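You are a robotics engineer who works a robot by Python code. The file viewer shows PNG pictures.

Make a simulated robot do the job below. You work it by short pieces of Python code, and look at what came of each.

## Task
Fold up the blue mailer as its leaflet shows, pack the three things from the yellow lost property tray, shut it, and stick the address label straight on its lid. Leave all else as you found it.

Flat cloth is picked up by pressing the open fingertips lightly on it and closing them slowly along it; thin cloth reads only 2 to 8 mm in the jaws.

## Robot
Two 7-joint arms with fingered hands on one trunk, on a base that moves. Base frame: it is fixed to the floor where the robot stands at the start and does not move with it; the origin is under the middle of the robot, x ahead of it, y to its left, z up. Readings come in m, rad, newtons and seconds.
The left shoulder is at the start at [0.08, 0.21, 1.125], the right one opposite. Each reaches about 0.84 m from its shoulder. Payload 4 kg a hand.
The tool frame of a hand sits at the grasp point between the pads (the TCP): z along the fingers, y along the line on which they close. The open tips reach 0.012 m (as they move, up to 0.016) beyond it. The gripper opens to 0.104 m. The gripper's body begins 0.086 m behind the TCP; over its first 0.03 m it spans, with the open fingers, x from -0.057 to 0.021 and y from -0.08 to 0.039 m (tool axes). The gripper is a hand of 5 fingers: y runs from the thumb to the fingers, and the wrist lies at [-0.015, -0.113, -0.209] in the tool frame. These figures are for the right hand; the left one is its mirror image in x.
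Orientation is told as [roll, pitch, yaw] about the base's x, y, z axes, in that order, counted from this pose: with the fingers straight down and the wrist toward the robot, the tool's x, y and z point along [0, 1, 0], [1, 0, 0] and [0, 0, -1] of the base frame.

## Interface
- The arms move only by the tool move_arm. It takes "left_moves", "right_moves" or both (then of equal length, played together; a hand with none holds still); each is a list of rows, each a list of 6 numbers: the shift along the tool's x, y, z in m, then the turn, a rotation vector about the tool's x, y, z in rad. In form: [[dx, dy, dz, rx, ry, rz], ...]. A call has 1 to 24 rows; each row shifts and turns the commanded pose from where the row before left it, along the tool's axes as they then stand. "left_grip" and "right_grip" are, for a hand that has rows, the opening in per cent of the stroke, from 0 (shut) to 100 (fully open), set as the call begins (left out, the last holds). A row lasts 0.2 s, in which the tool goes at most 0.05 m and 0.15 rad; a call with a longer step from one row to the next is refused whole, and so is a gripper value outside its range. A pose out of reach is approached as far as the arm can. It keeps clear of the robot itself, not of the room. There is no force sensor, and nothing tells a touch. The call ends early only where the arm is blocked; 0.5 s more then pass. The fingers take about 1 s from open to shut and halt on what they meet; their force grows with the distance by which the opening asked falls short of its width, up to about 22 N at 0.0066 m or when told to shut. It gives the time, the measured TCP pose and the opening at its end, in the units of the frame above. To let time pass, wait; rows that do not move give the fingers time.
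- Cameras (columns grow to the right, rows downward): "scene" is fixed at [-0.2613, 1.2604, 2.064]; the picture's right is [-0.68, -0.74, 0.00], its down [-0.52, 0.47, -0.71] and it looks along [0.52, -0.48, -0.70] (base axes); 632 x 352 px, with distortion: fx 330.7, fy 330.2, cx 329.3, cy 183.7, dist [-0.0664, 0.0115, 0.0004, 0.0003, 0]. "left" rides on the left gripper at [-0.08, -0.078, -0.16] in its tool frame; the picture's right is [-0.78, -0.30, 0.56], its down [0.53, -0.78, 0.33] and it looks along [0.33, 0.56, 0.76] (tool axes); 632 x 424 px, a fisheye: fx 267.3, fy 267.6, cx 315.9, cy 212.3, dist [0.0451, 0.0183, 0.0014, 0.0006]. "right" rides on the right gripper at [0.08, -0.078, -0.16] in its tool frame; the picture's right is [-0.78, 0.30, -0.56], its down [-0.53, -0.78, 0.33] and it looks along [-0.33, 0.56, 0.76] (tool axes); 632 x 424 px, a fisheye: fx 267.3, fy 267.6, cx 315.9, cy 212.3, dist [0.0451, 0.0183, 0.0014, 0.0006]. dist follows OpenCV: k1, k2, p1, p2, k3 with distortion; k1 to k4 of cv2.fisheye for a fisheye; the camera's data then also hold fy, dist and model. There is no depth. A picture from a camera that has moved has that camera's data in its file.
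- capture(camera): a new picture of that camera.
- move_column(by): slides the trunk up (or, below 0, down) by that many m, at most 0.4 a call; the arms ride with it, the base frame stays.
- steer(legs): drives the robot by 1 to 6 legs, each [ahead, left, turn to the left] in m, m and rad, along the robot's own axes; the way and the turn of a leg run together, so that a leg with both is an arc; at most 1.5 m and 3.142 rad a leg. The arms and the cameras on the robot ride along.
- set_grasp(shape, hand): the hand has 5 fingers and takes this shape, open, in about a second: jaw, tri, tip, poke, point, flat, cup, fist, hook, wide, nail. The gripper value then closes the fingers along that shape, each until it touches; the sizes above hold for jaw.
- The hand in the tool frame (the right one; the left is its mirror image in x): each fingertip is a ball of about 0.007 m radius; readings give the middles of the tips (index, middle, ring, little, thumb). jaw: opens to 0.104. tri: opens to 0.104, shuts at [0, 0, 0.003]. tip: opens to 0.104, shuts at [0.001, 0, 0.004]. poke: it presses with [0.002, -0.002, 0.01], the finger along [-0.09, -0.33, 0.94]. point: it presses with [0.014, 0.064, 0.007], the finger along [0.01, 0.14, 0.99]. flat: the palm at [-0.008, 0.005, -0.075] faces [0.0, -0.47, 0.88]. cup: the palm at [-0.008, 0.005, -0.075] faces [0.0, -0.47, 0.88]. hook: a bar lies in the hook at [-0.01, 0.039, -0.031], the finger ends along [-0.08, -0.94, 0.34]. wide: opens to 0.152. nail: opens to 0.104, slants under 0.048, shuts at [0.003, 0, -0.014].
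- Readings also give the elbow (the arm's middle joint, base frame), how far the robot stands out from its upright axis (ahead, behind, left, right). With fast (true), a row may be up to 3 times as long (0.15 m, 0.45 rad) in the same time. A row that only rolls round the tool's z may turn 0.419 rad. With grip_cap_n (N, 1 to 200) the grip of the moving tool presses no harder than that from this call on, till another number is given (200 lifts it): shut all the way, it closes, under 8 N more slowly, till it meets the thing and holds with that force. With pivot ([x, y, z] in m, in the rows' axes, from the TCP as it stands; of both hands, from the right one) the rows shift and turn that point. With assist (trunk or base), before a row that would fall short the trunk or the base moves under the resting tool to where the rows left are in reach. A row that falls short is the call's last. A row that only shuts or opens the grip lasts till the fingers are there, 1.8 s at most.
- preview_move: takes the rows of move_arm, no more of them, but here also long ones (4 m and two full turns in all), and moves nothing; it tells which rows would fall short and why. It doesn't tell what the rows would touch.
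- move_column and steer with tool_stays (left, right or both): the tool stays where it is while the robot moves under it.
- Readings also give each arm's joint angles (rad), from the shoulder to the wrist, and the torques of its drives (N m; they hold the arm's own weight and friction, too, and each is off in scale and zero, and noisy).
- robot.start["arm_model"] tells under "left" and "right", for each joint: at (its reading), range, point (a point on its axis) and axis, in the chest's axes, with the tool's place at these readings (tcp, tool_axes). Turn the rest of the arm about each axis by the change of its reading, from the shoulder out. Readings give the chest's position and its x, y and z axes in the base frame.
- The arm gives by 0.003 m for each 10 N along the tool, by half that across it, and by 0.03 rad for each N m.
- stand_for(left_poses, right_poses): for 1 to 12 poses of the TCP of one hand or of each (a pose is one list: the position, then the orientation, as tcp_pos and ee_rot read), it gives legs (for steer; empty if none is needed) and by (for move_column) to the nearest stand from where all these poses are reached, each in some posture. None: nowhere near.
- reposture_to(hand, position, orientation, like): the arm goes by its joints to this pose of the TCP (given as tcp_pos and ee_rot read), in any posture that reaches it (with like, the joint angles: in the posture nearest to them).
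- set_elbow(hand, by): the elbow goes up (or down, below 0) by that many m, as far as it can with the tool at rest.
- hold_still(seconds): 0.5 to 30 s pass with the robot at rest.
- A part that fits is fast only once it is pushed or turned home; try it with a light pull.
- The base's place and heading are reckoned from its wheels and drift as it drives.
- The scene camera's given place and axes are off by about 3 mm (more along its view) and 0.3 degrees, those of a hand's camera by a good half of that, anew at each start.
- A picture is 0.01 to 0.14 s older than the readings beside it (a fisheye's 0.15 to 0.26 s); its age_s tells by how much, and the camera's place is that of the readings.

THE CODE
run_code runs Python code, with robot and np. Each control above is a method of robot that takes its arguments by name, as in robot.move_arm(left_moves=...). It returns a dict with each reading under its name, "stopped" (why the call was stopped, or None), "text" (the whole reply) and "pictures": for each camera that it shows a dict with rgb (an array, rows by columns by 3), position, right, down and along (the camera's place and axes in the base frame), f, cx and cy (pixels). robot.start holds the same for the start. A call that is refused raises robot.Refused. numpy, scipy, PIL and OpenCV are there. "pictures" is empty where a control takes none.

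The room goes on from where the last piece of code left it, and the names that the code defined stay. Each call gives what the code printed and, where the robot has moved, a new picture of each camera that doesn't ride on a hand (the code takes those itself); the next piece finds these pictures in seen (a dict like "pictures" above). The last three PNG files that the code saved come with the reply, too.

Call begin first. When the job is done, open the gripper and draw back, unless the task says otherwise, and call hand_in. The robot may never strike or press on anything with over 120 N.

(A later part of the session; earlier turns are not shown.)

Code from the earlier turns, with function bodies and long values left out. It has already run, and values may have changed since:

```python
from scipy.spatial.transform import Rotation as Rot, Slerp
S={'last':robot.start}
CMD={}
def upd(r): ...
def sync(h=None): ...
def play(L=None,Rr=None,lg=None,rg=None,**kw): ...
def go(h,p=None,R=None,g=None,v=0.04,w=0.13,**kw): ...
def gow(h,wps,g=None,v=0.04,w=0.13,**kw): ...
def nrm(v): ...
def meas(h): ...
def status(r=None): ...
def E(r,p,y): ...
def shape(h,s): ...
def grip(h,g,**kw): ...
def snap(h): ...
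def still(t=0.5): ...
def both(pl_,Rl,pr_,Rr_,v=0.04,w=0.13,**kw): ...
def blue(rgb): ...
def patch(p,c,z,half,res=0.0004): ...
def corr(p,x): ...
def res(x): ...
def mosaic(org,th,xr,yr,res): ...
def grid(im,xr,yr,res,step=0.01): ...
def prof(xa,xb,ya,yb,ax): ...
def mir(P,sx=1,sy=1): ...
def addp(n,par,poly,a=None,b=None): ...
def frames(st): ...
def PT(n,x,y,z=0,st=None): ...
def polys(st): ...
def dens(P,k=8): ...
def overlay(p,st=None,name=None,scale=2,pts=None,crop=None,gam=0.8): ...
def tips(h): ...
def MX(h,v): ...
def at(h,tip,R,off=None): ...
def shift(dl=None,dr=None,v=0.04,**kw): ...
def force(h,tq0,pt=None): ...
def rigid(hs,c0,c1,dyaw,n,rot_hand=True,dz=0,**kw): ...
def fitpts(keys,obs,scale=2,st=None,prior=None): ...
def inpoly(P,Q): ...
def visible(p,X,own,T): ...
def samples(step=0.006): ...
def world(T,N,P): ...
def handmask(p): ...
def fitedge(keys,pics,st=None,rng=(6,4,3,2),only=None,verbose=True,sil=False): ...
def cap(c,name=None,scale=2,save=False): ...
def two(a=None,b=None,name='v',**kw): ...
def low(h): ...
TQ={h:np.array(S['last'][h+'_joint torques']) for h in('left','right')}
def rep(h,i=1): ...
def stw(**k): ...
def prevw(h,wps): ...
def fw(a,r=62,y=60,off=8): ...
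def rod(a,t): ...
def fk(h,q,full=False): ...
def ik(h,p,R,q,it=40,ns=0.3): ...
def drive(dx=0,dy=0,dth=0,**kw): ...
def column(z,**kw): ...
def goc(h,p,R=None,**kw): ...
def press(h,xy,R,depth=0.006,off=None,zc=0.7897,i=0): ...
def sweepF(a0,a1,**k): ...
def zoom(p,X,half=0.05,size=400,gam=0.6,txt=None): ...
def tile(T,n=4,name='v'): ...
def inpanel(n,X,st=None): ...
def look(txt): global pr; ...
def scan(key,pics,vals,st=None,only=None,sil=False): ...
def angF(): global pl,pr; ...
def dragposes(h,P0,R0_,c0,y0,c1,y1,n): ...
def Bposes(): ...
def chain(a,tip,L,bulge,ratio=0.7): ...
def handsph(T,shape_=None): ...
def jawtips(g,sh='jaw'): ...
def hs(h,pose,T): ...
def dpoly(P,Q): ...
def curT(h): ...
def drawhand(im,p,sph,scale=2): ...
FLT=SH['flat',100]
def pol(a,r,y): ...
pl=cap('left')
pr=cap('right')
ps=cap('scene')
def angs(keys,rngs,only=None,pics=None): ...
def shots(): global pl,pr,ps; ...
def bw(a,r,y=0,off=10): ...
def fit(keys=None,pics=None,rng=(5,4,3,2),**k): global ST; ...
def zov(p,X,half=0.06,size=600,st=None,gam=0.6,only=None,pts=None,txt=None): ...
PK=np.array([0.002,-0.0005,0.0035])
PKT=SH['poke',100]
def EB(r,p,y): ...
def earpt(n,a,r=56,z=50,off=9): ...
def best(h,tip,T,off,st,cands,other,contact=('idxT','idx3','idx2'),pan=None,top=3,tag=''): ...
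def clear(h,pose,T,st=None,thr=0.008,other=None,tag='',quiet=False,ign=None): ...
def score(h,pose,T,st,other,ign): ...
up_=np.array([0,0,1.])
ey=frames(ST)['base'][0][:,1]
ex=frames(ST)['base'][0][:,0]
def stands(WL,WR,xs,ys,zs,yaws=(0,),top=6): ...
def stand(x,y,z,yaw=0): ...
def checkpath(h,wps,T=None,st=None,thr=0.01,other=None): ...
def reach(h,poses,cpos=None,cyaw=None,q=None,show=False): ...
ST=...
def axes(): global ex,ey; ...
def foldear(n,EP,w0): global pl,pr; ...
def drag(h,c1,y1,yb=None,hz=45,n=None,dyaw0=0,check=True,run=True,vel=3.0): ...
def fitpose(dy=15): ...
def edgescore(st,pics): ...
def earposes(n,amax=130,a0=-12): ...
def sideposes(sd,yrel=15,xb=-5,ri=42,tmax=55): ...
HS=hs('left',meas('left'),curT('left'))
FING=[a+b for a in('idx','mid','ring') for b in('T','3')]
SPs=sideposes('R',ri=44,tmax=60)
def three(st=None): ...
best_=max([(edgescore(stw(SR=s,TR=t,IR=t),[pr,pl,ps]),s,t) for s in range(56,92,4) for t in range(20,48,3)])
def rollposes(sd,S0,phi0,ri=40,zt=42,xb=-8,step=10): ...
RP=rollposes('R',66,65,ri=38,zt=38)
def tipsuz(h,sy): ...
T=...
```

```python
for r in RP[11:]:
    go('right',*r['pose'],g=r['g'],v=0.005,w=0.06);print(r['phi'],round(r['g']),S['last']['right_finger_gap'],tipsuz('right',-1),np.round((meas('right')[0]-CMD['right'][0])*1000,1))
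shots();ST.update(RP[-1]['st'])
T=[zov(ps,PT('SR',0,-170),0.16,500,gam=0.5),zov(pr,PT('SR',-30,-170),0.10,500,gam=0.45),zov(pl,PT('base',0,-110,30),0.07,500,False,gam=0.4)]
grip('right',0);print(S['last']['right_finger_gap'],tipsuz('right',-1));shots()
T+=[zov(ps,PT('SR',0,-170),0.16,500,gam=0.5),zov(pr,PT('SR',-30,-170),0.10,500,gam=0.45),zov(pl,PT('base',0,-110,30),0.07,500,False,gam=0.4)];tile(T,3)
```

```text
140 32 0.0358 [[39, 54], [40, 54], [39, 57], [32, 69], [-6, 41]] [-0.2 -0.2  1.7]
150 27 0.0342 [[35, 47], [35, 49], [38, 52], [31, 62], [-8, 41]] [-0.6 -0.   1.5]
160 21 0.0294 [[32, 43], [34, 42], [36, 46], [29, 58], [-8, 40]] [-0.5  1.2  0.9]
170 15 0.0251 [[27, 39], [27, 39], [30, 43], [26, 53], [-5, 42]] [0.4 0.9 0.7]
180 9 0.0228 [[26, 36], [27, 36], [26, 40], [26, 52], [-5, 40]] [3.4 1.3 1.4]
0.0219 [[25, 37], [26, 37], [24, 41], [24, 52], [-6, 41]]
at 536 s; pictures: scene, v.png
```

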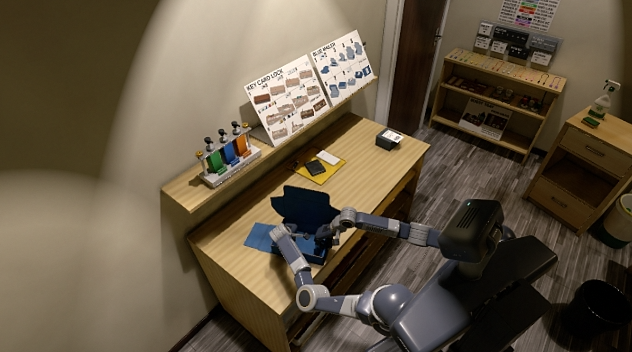

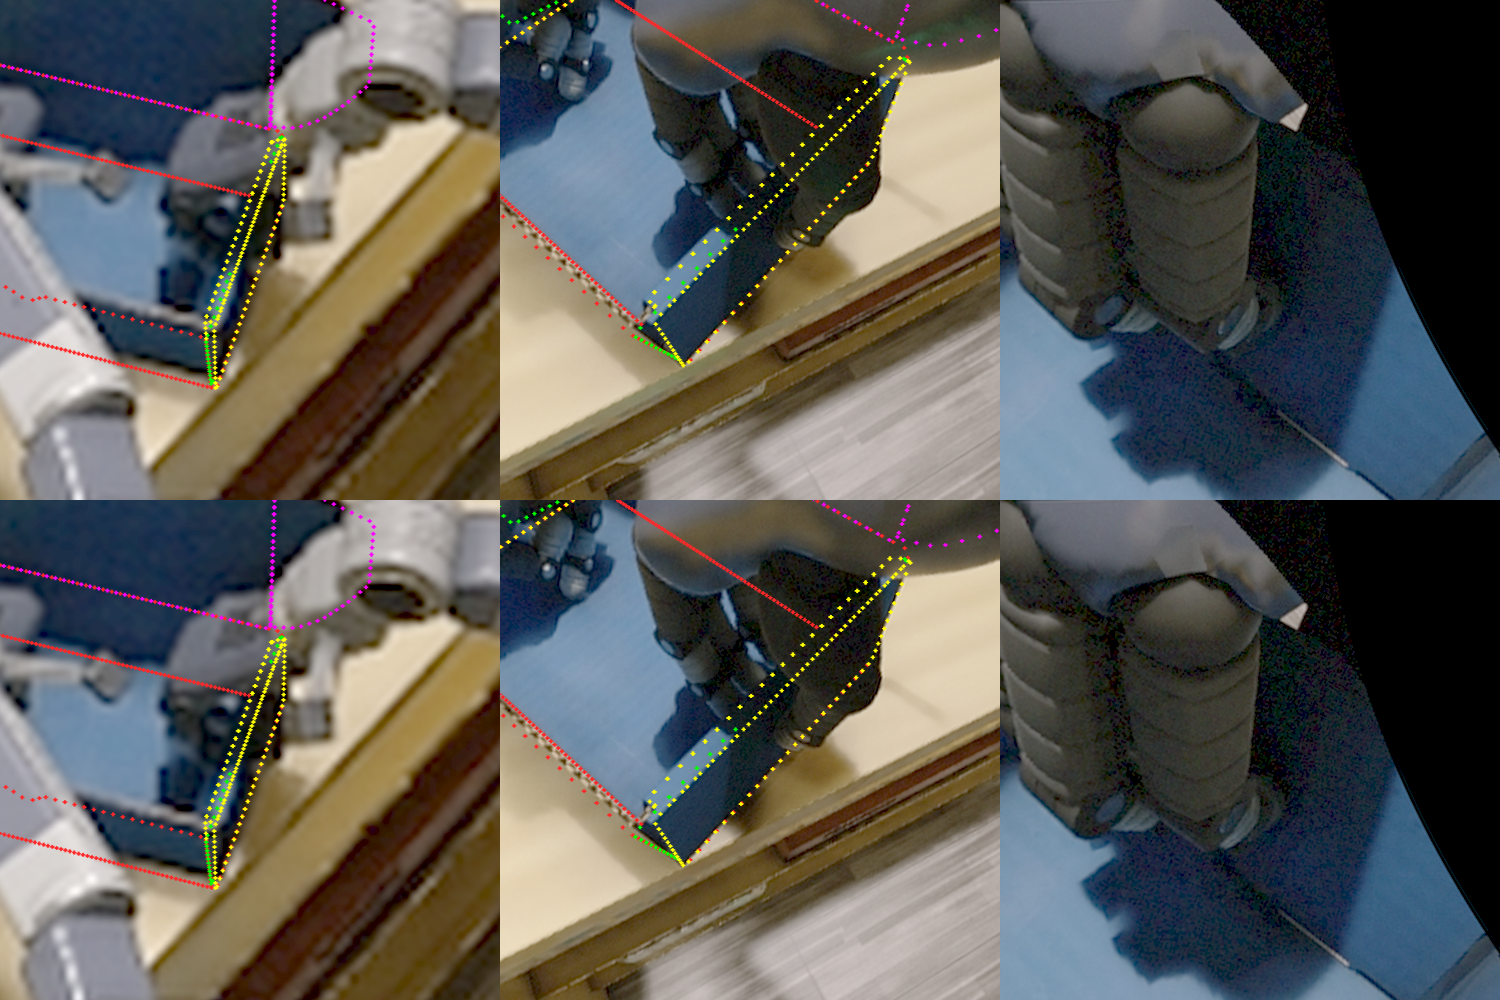

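```python
s1=stw(SR=92,TR=82,IR=82)
tile([zov(pl,PT('base',-30,-100,20),0.06,800,s1,gam=0.35),zov(pr,PT('base',-50,-110,60),0.05,800,s1,gam=0.4)],2)
print(S['last']['right_fingertips'])
```

```text
[[0.0061, 0.0193, 0.003], [-0.0112, 0.0203, 0.0031], [-0.0292, 0.0185, -0.0011], [-0.0426, 0.0171, -0.0124], [-0.0007, -0.0122, 0.0024]]
at 536 s; pictures: v.png
```

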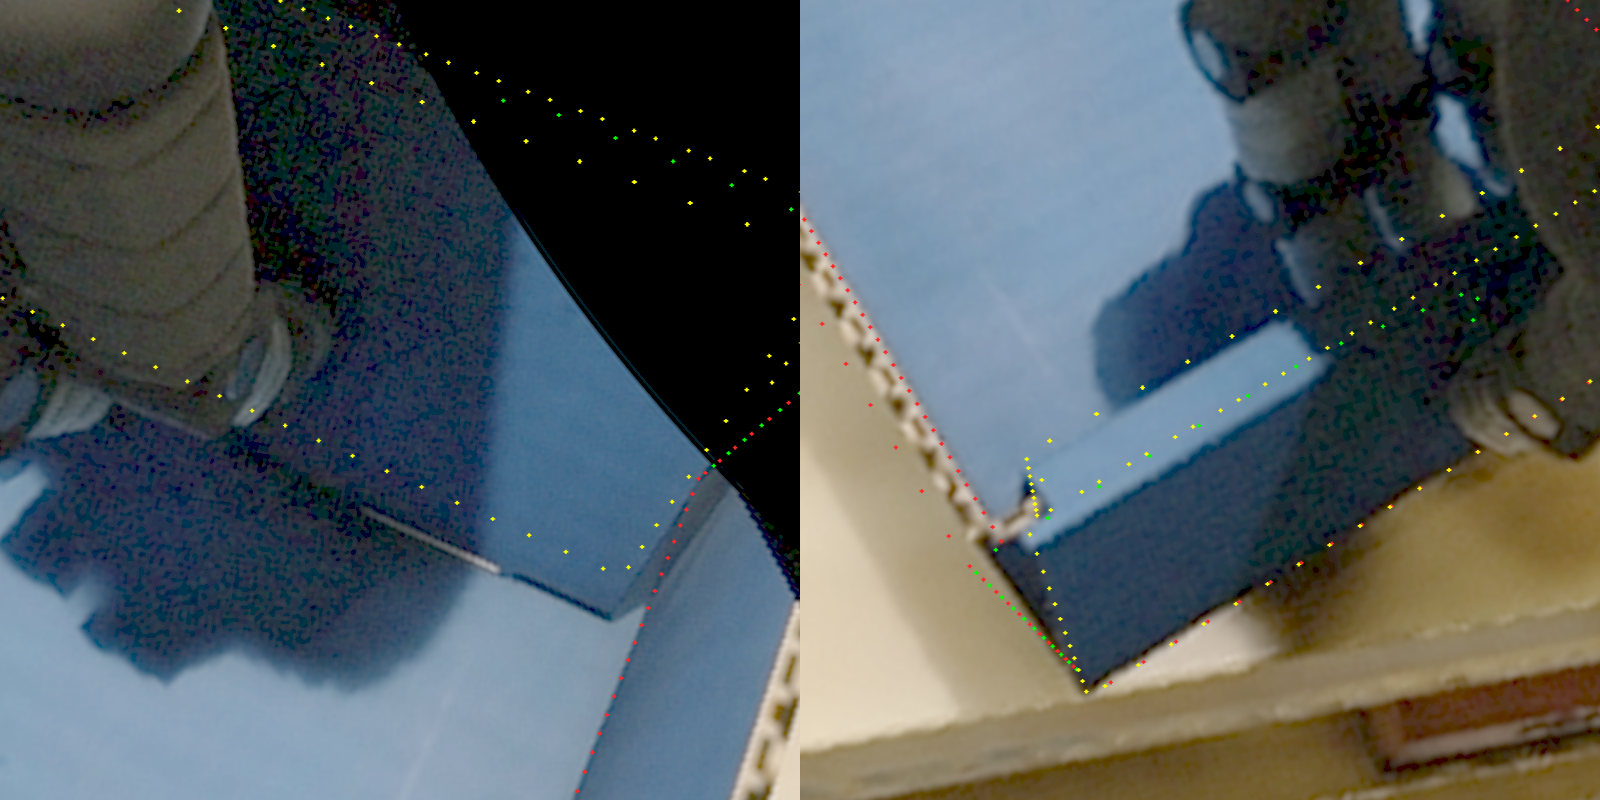

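```python
def pivot(h,X,axis,deg,n=None,g=None,d=(0,0,0)):
    p,R=CMD[h];n=n or max(1,int(abs(deg)/2.5));P=[]
    for k in range(1,n+1):
        Q=Rot.from_rotvec(nrm(axis)*np.radians(deg*k/n)).as_matrix();P.append((X+Q@(p-X)+np.array(d)*k/n,Q@R))
    return play(L=P,lg=g) if h=='left' else play(Rr=P,rg=g)
T=[]
for i in range(3):
    pivot('right',tips('right')[4],ex,8);print(S['last']['right_finger_gap'],tipsuz('right',-1),np.round((meas('right')[0]-CMD['right'][0])*1000,1));shots()
    T.append(zov(pl,PT('base',-30,-100,20),0.06,500,False,gam=0.35))
    if S['last']['right_finger_gap']<0.0125: break
tile(T,3);status()
```

```text
0.0196 [[24, 38], [23, 40], [23, 43], [20, 54], [-6, 41]] [0.2 0.5 0.7]
0.0198 [[23, 40], [23, 41], [22, 44], [18, 55], [-6, 39]] [ 0.2  0.4 -1.3]
0.0186 [[20, 43], [19, 44], [19, 48], [15, 59], [-6, 38]] [-1.4  1.1 -1.6]
  L [0.6456 0.6743 0.7896] rpy [  0.2  -0.3 -59.3] err [ 0.8 -0.9  7.4] 0.4 poke 0.0 q [ 0.51  1.11 -0.88  0.66  1.19 -1.06 -0.76]
  R [0.4837 0.6264 0.8277] rpy [  0.1 -16.5  21.9] err [-0.3  0.9  0.2] 0.3 jaw 0.0172 q [-0.08  0.77 -0.85  1.28  0.44 -0.89  0.16]
at 541 s; pictures: scene, v.png
```

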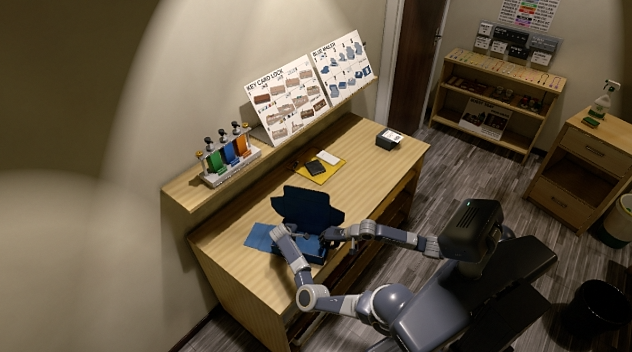

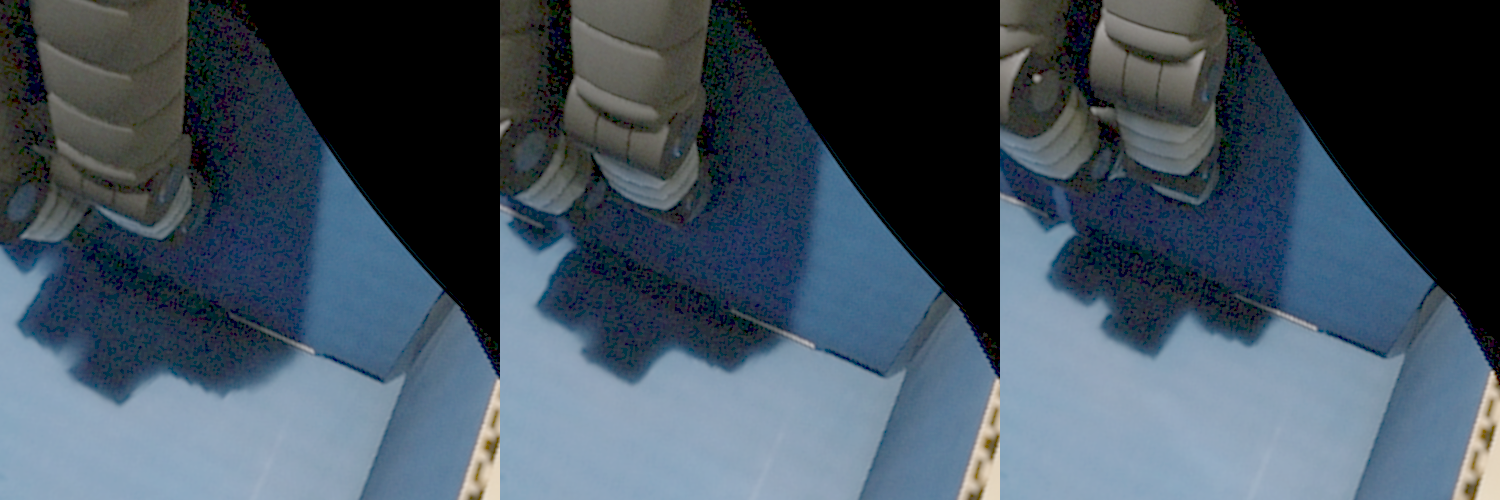

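```python
T=[]
for g in(24,36):
    grip('right',g);print(S['last']['right_finger_gap'],tipsuz('right',-1));shots();T.append(zov(pl,PT('base',-30,-100,20),0.06,500,False,gam=0.35))
T.append(zov(pr,PT('base',-50,-110,60),0.06,500,False,gam=0.4));tile(T,3)
```

```text
0.024 [[22, 46], [23, 46], [22, 51], [20, 63], [-16, 36]]
0.0355 [[28, 49], [29, 49], [28, 53], [27, 66], [-23, 35]]
at 544 s; pictures: scene, v.png
```

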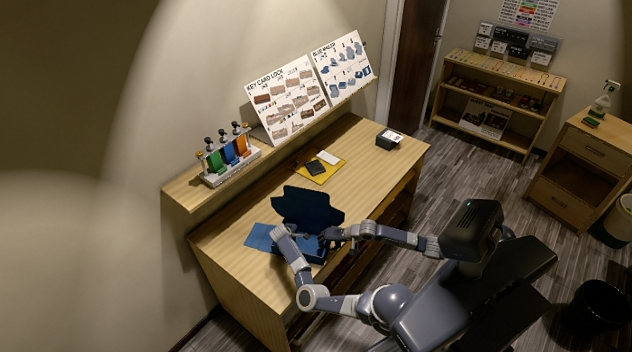

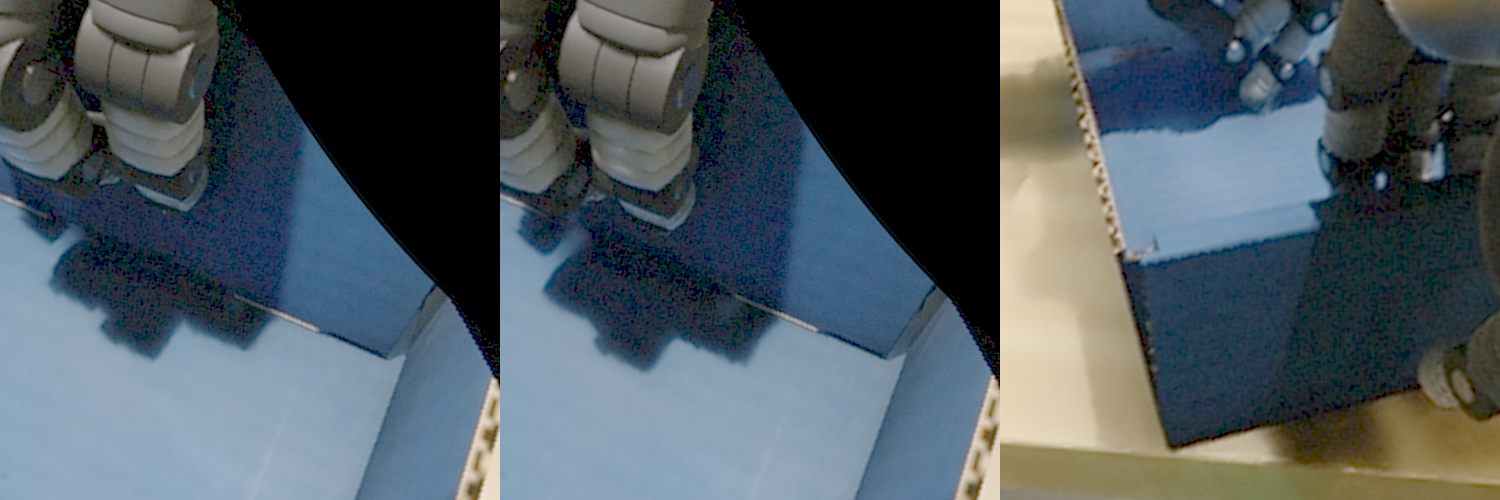

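```python
def uz(sy,u,z,xb=-8): return PT('base',xb,sy*(120-u),z)
grip('right',56);sync('right')
R_=EB(0,8,90);go('right',uz(-1,4,45),R_,v=0.01);goc('right',uz(-1,4,21),R_,v=0.01);print(tipsuz('right',-1))
grip('right',0);print(S['last']['right_finger_gap'],tipsuz('right',-1));shots();T=[zov(pl,PT('base',-30,-100,20),0.06,500,False,gam=0.35)]
for i in range(2):
    if S['last']['right_finger_gap']<0.0115: break
    pivot('right',tips('right')[4],ex,10);print(S['last']['right_finger_gap'],tipsuz('right',-1),np.round((meas('right')[0]-CMD['right'][0])*1000,1));shots()
    T.append(zov(pl,PT('base',-30,-100,20),0.06,500,False,gam=0.35))
tile(T,3)
```

```text
[[39, 12], [40, 11], [41, 15], [45, 27], [-33, 22]]
0.0216 [[21, 15], [22, 15], [22, 18], [25, 31], [-7, 21]]
0.0178 [[17, 15], [17, 16], [17, 18], [19, 31], [-3, 17]] [-2.4 -2.5 -5.1]
0.0153 [[15, 20], [15, 21], [15, 22], [16, 34], [-4, 18]] [-2.6 -1.4 -4.4]
at 556 s; pictures: scene, v.png
```

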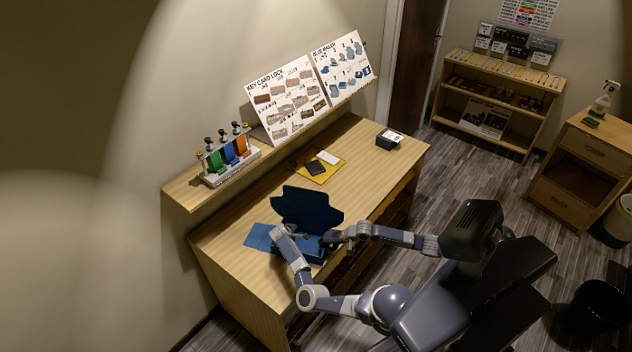

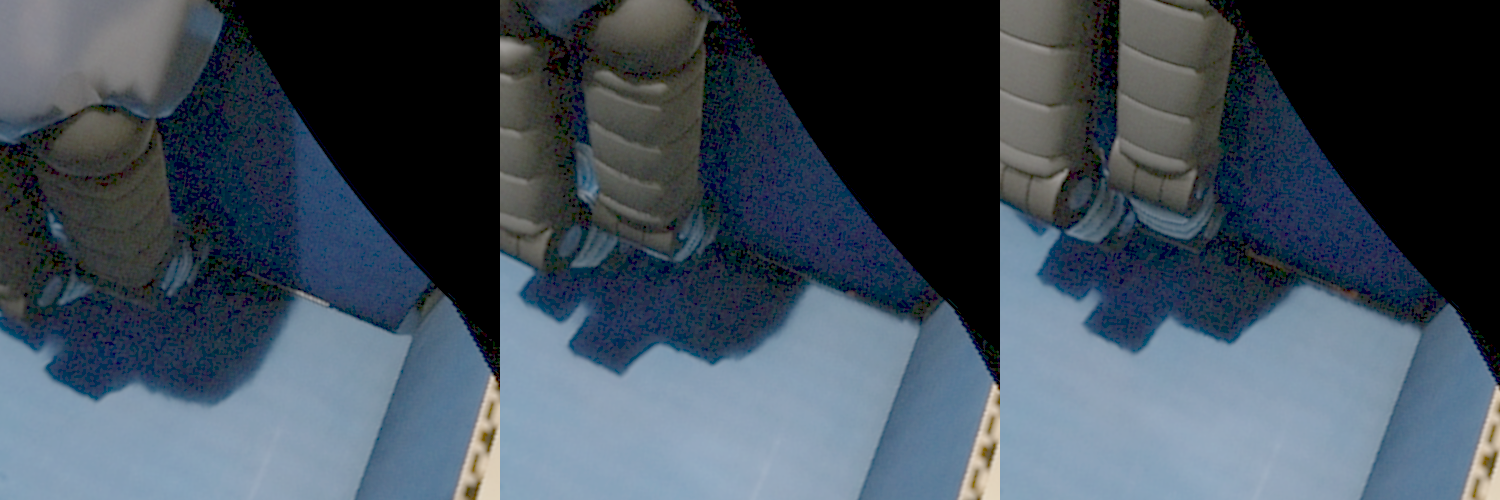

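```python
grip('right',35);go('right',CMD['right'][0]+up_*0.09,v=0.02);sync('right');go('right',uz(-1,-70,150,20),EB(0,-10,100));shots()
ST.update(SR=90,TR=90,IR=90,F=88,B=89);fit(['x','y','yaw'],pics=[pl,pr],rng=(5,3,2))
tile([zov(pl,PT('base',0,-105,20),0.09,600,False,gam=0.35),zov(pl,PT('base',0,-105,20),0.09,600,gam=0.35),zov(pr,PT('base',0,-110,50),0.11,600,gam=0.45)],3)
```

```text
edge {'x': 0.5932, 'y': 0.6596, 'yaw': -67.8} n 159 med 0.72
at 561 s; pictures: scene, v.png
```

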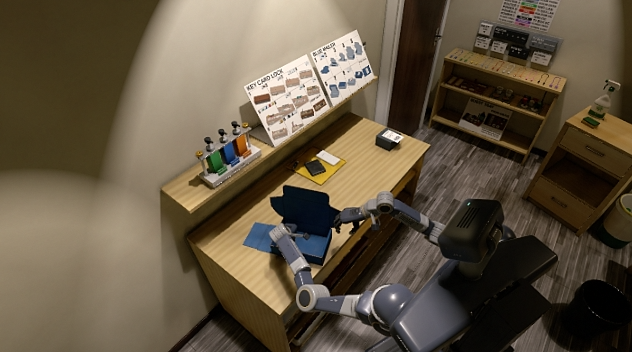

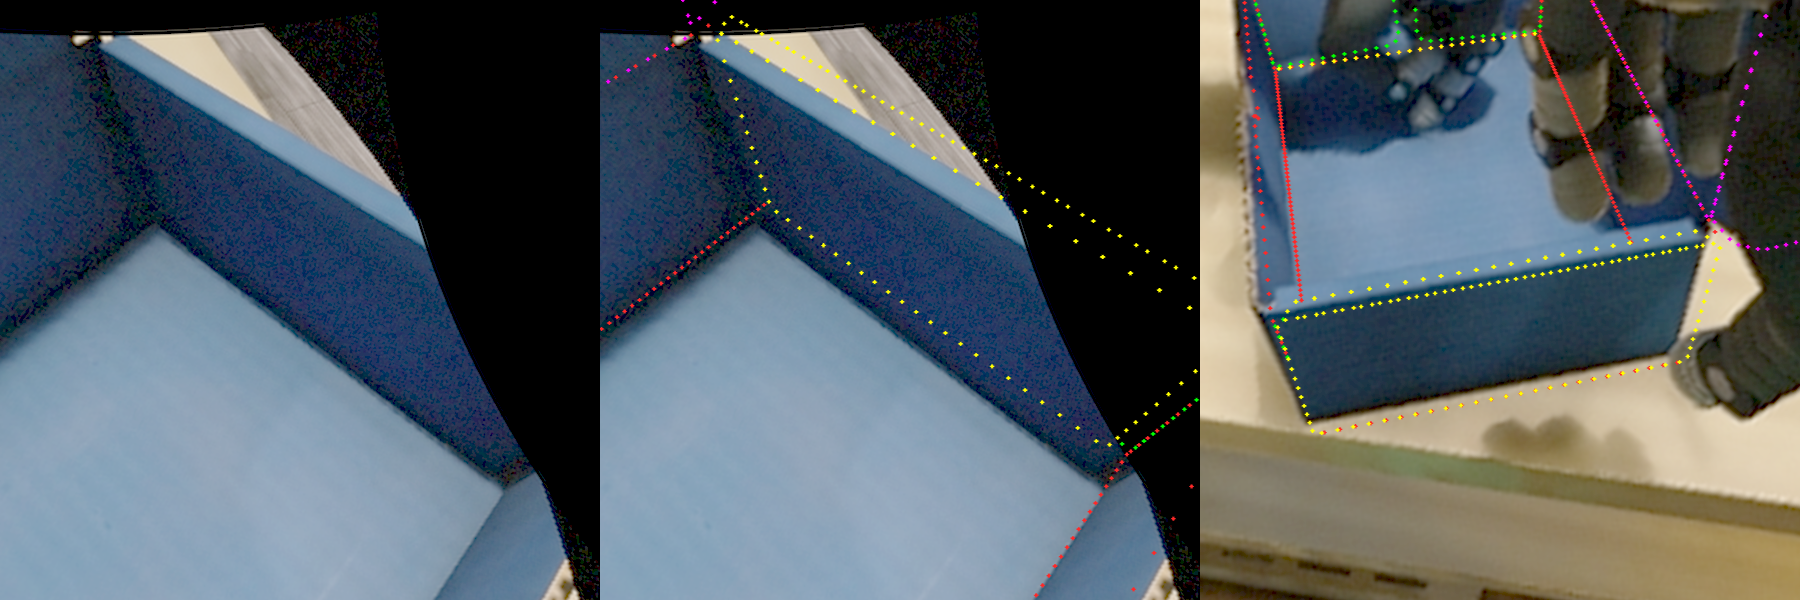

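```python
go('left',CMD['left'][0]+up_*0.02,v=0.01);sync('left');go('left',CMD['left'][0]+up_*0.11)
both([0.55,0.86,0.95],E(0,0,-45),[0.30,0.42,0.97],E(0,-10,20));shots()
c=PT('base',0,6);ST.update(x=c[0],y=c[1]);fit(['x','y','yaw','B','lid'],rng=(6,4,3,2))
tile([zov(pl,PT('base',0,-105,20),0.11,750,gam=0.4),zov(pr,PT('base',0,-110,40),0.12,750,gam=0.45)],2);overlay(pl,name='l');
```

```text
edge {'x': 0.5985, 'y': 0.6648, 'yaw': -68.2, 'B': 87.5, 'lid': 2.3} n 378 med 0.32
at 565 s; pictures: scene, v.png, l.png
```

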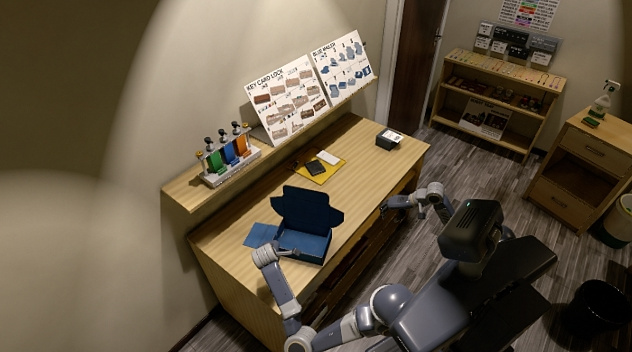

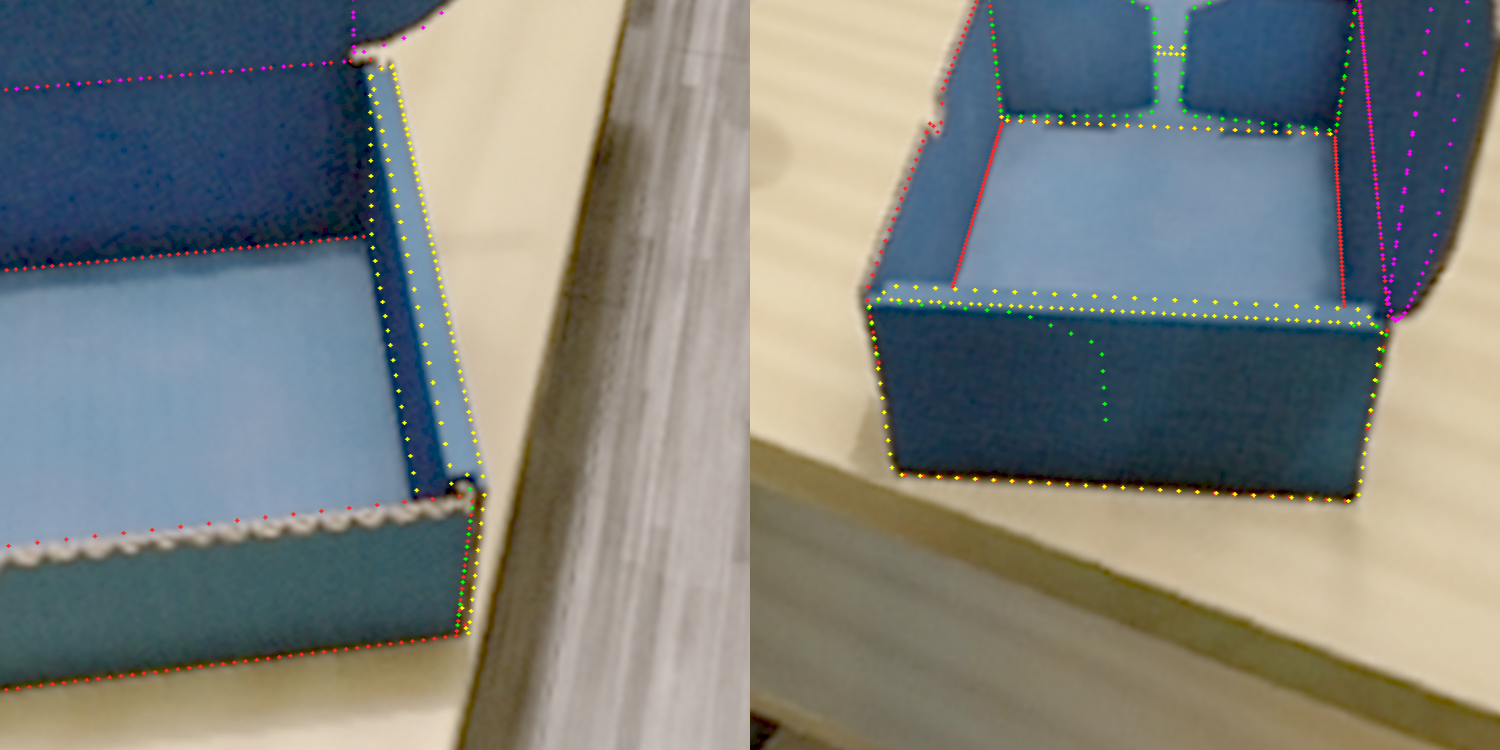

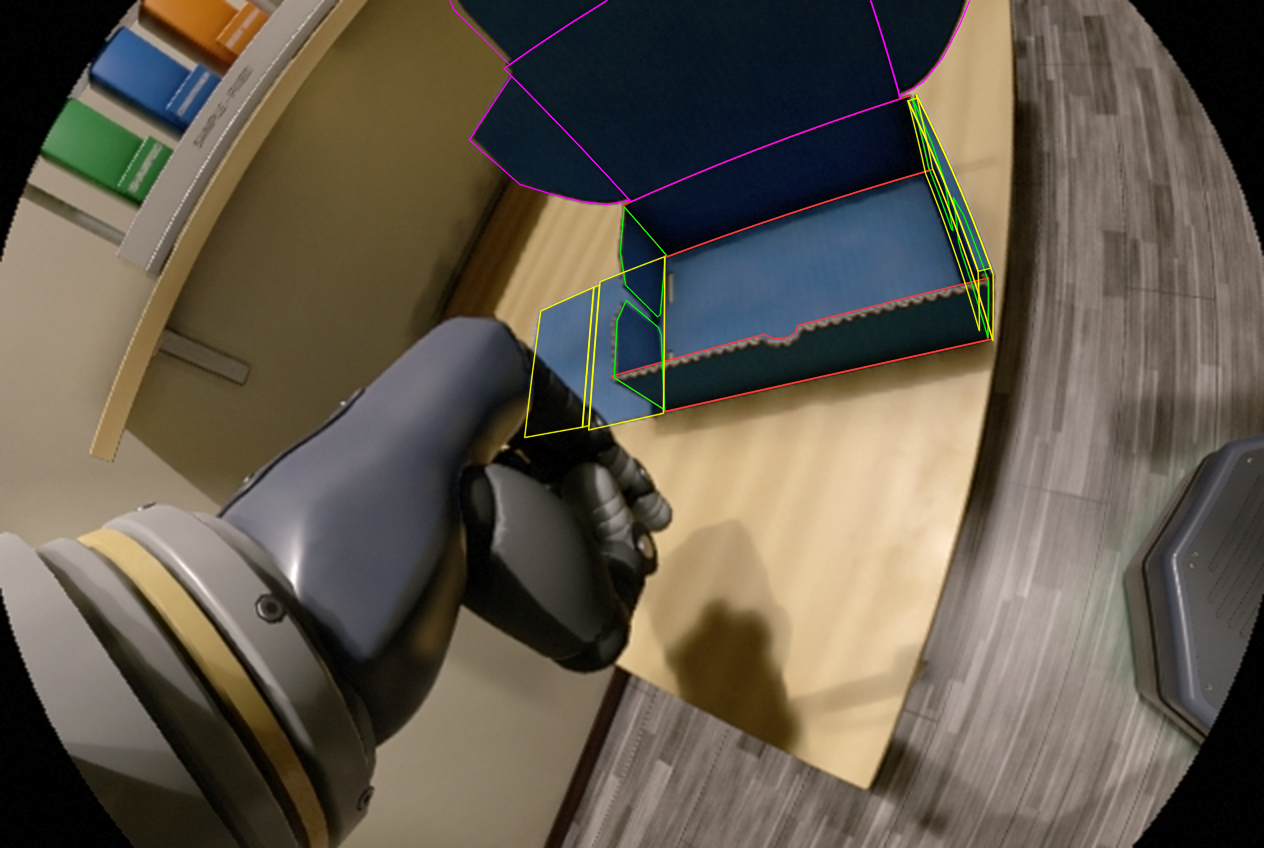

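```python
ST.update(F=86,B=88,lid=1)
both([0.42,0.84,1.02],E(0,-5,-25),[0.25,0.30,1.02],E(0,-10,-5));shape('left','jaw');shape('right','jaw')
upd(robot.steer(legs=[[0,0,np.radians(23)]]));sync();stand(0.0,0.68,1.16,0)
both([0.45,0.90,0.98],E(0,-5,-30),[0.36,0.32,1.0],E(0,-10,15));shots();fit(['x','y','yaw'],rng=(8,5,4,3,2));axes()
D=drag('left',[0.60,0.67],0,run=False)
```

```text
chest [-0.0018  0.6799  1.1591] 0.0
edge {'x': 0.5982, 'y': 0.6626, 'yaw': -68.5} n 569 med 0.57
left every row is in reach
left path {}
at 577 s; pictures: scene
```

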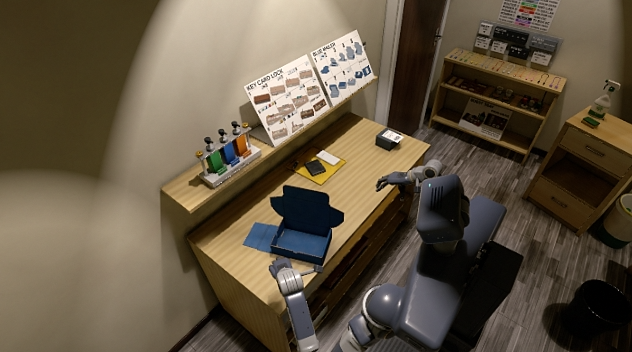

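```python
D=drag('left',[0.60,0.67],0,check=False)
both([0.36,1.02,1.0],E(0,-10,-15),[0.42,0.42,0.98],E(0,-10,15));shots();ST['yaw']+=5;fitpose(9);overlay(pr,name='r')
D=drag('right',[0.575,0.69],88,run=False)
```

```text
edge {'x': 0.6025, 'y': 0.6789, 'yaw': 5.7, 'B': 86.1} n 883 med 0.49
right every row is in reach
right path {}
at 599 s; pictures: scene, r.png
```

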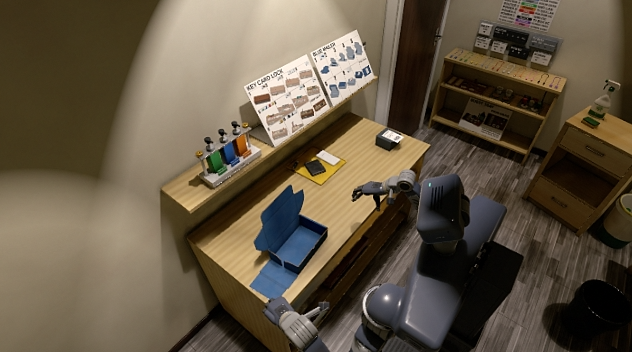

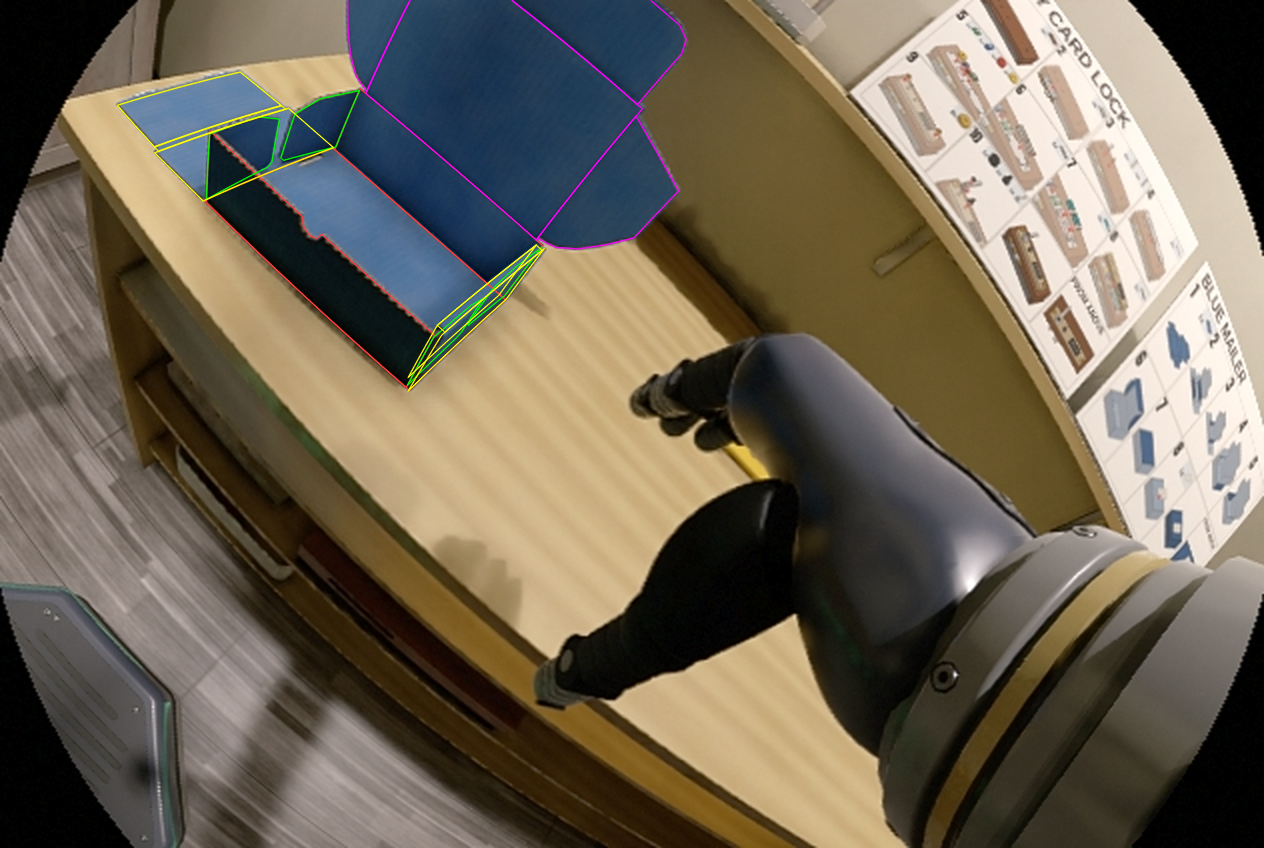

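```python
D=drag('right',[0.575,0.69],86,check=False)
both([0.30,1.06,1.02],E(0,-10,-5),[0.44,0.48,1.02],E(0,-5,28));shots();ST['yaw']=72;fitpose(12)
shape('right','poke');shape('left','flat');sync()
stand(-0.09,ST['y']-0.04,1.13,23)
both([0.28,ST['y']+0.32,0.98],E(0,-10,-15),[0.48,ST['y']-0.2,0.98],E(0,-5,35));shots();fit(['x','y','yaw'],rng=(8,5,4,3,2));axes();overlay(pr,name='r')
HOLD=at('right',PT('base',5,-48,7),EB(0,0,-10),PK);HS=hs('right',HOLD,PKT)
prevw('right',[(HOLD[0]+up_*0.11,HOLD[1]),HOLD]);checkpath('right',[(HOLD[0]+up_*0.11,HOLD[1]),HOLD])
SPs=sideposes('L',ri=44,tmax=60)
print([score('left',w,FLT,st,HS,{'IL':FING}) for st,w in SPs[::2]])
w0=(SPs[0][1][0]+ey*0.07-up_*0.01,SPs[0][1][1]);wa=(w0[0]+up_*0.1,EB(0,-30,-100))
prevw('left',[wa,w0]+[w for s,w in SPs[::2]]);checkpath('left',[wa,w0,SPs[0][1]],other=HS);
```

```text
edge {'x': 0.5812, 'y': 0.6885, 'yaw': 78.8, 'B': 86.7} n 704 med 0.29
chest [-0.091   0.6495  1.1303] 22.7
edge {'x': 0.5803, 'y': 0.6893, 'yaw': 78.7} n 672 med 0.39
right every row is in reach
right path {'TR': ('lit1', 6, 18), 'IR': ('lit1', 6, 18), 'base': ('idxT', 5, 18), 'eBR': ('lit1', 10, 18), 'desk': ('idxT', 9, 18)}
[('IL', 'mid2', 11), ('IL', 'mid2', 3), ('IL', 'mid2', 8), ('IL', 'mid2', 12), ('IL', 'mid2', 15), ('IL', 'mid2', 19), ('', '', 20), ('', '', 20), ('', '', 20), ('IL', 'mid2', 20), ('IL', 'litT', 17), ('IL', 'litT', 12), ('IL', 'litT', 7), ('IL', 'litT', 1)]
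left every row is in reach
left path {}
at 630 s; pictures: scene, r.png
```

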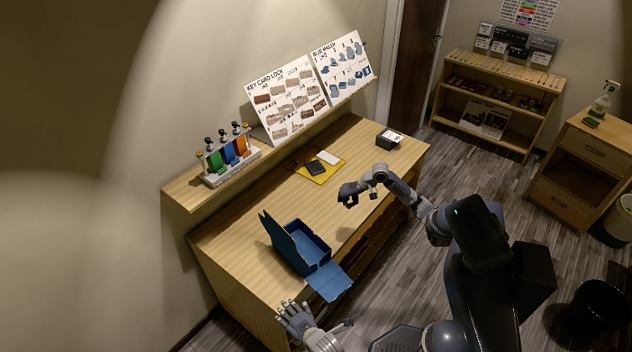

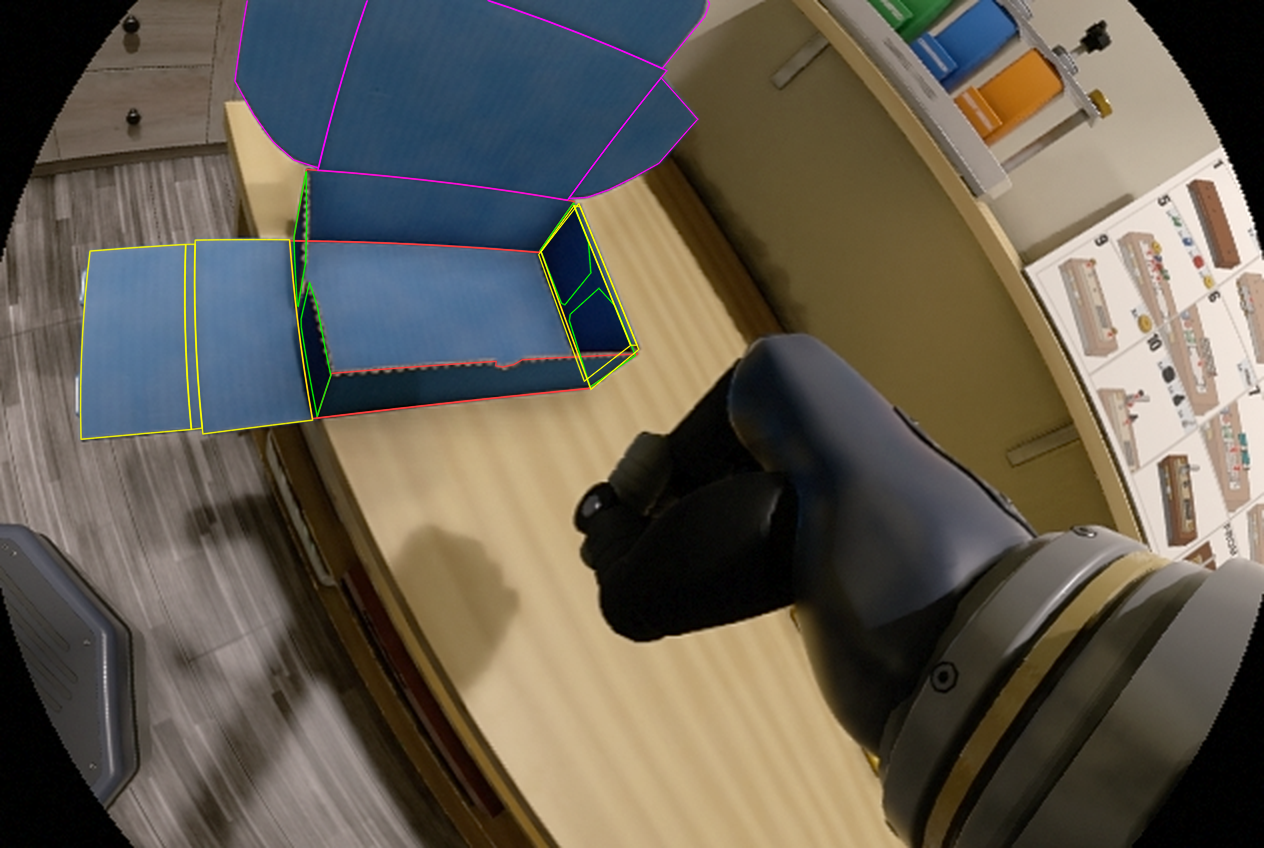

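```python
print(curT('right'));shape('right','jaw');grip('right',100);shape('right','point');shape('right','poke');still();print(curT('right'));print(curT('left'));sync()
```

```text
[[ 0.0051 -0.0137 -0.0035]
 [-0.0086 -0.0037 -0.0469]
 [-0.0251 -0.0077 -0.055 ]
 [-0.0374 -0.0095 -0.0613]
 [ 0.0154  0.0059 -0.0379]]
[[ 0.0023 -0.0002  0.003 ]
 [-0.0094 -0.0043 -0.0474]
 [-0.0254 -0.0065 -0.056 ]
 [-0.0366 -0.009  -0.0615]
 [ 0.0064 -0.0031 -0.0406]]
[[ 0.0121  0.0958 -0.0248]
 [-0.0106  0.1055 -0.0193]
 [-0.0328  0.0948 -0.0196]
 [-0.055   0.0751 -0.0362]
 [ 0.0411  0.0564 -0.0459]]
at 636 s; pictures: scene
```

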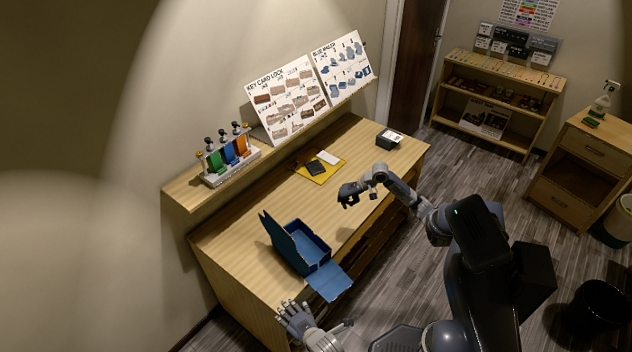

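```python
HOLD=at('right',PT('base',5,-45,7),EB(0,0,-10),PK);HS=hs('right',HOLD,PKT)
go('right',HOLD[0]+up_*0.11,HOLD[1]);press('right',PT('base',5,-45),HOLD[1],depth=0.010,off=PK)
gow('left',[wa,w0]);goc('left',*SPs[0][1],v=0.02);TQ['left']=np.array(S['last']['left_joint torques'])
def threeL(st=None,sz=450): return [zov(ps,PT('SL',0,170),0.16,sz,st,gam=0.5),zov(pl,PT('SL',-30,190),0.10,sz,st,gam=0.45),zov(pr,PT('base',0,90,50),0.09,sz,st,gam=0.4)]
T=[]
for lo,hi in((1,16),(16,22),(22,len(SPs))):
    if not gow('left',[w for s,w in SPs[lo:hi]],v=0.012): break
    shots();ST.update(SPs[hi-1][0]);print(ST['SL'],ST['TL'],np.round((meas('left')[0]-CMD['left'][0])*1000,1));T+=threeL()
    if np.linalg.norm(meas('left')[0]-CMD['left'][0])>0.007: break
tile(T,3)
```

```text
r cmd [0.6275 0.6852 0.7832] err [1.7 1.3 8.8] tipz [789.8 839.4 848.  853.5 832.5] F [ 0.3  1.6 11.6]
90.0 11.0 [ 0.6 -0.3  1.4]
90 35.0 [2.2 0.5 1.6]
90 59.0 [-0.4  0.9  3. ]
at 659 s; pictures: scene, v.png
```

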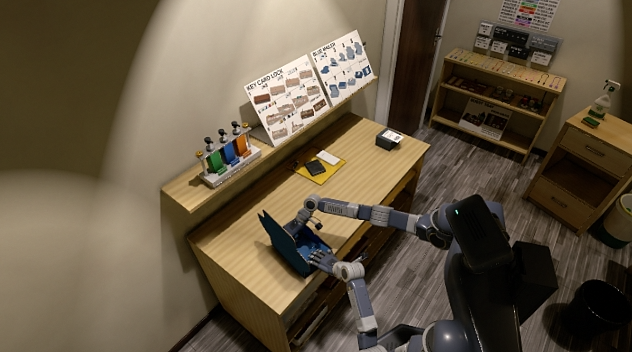

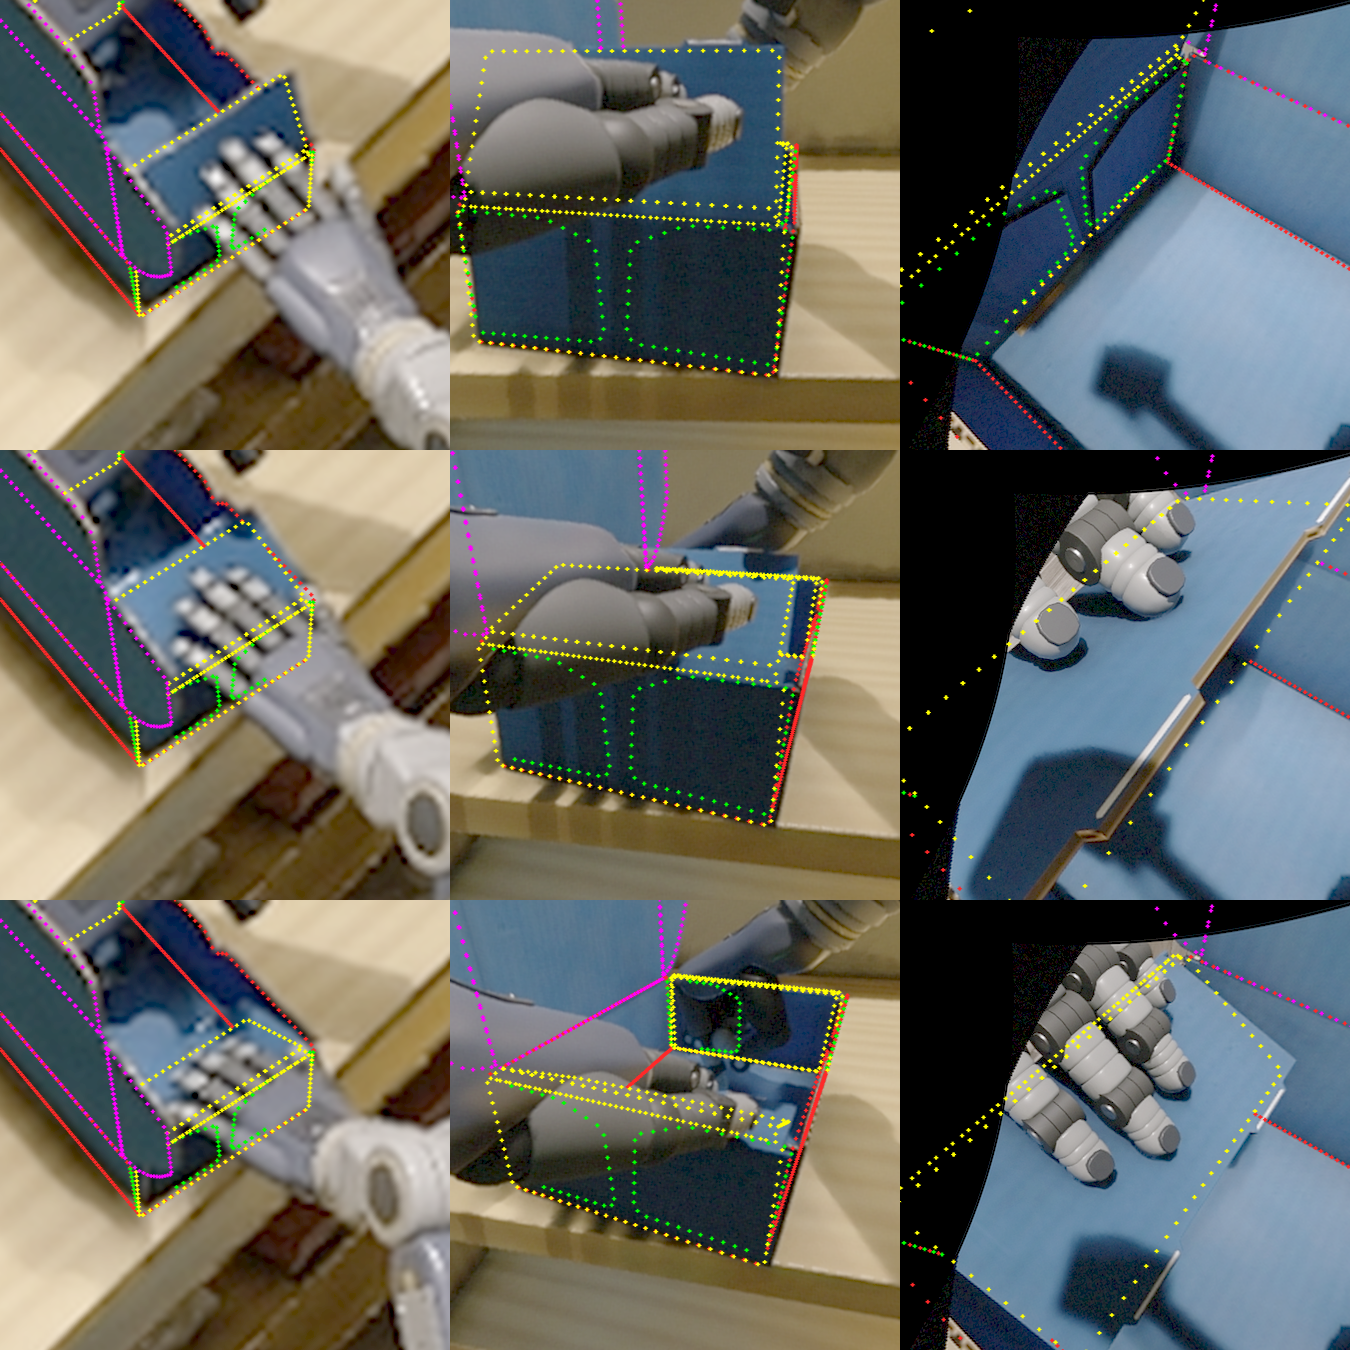

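```python
gow('left',[w for s,w in SPs[19:-1]][::-1],v=0.012)
go('left',CMD['left'][0]+ey*0.06+up_*0.03,v=0.015);go('left',CMD['left'][0]+ey*0.03+up_*0.03,EB(0,-15,-100));sync('left')
shape('left','jaw');sync('left');shots();print(curT('left'))
best_=max([(edgescore(stw(SL=s,TL=t,IL=t),[pr,pl,ps]),s,t) for s in range(56,82,3) for t in range(24,44,3)]);print(best_)
ST.update(SL=best_[1],TL=best_[2],IL=best_[2]);fit(['x','y','yaw'],pics=[pl,pr],rng=(3,2));axes();tile(threeL(sz=550),3)
RP=rollposes('L',ST['SL'],2*ST['TL'],ri=38,zt=38)
print([score('left',r['pose'],jawtips(r['g']),r['st'],HS,{'IL':FING,'SL':['thT','th3']}) for r in RP[::2]])
prevw('left',[r['pose'] for r in RP]);checkpath('left',[RP[0]['pose']],T=jawtips(62));
```

```text
[[ 0.0054  0.0567  0.0029]
 [-0.011   0.0588  0.0037]
 [-0.027   0.0601  0.0001]
 [-0.0433  0.0561 -0.019 ]
 [-0.0003 -0.0602  0.0021]]
(np.float32(0.26422343), 65, 33)
edge {'x': 0.5769, 'y': 0.6874, 'yaw': 79.3} n 291 med 0.9
[('', '', 20), ('IL', 'mid2', 19), ('eFL', 'thT', 17), ('eFL', 'thT', 12), ('eFL', 'thT', 1), ('eFL', 'thT', 1), ('eFL', 'thT', 1), ('eFL', 'thT', 1)]
left every row is in reach
left path {}
at 666 s; pictures: scene, v.png
```

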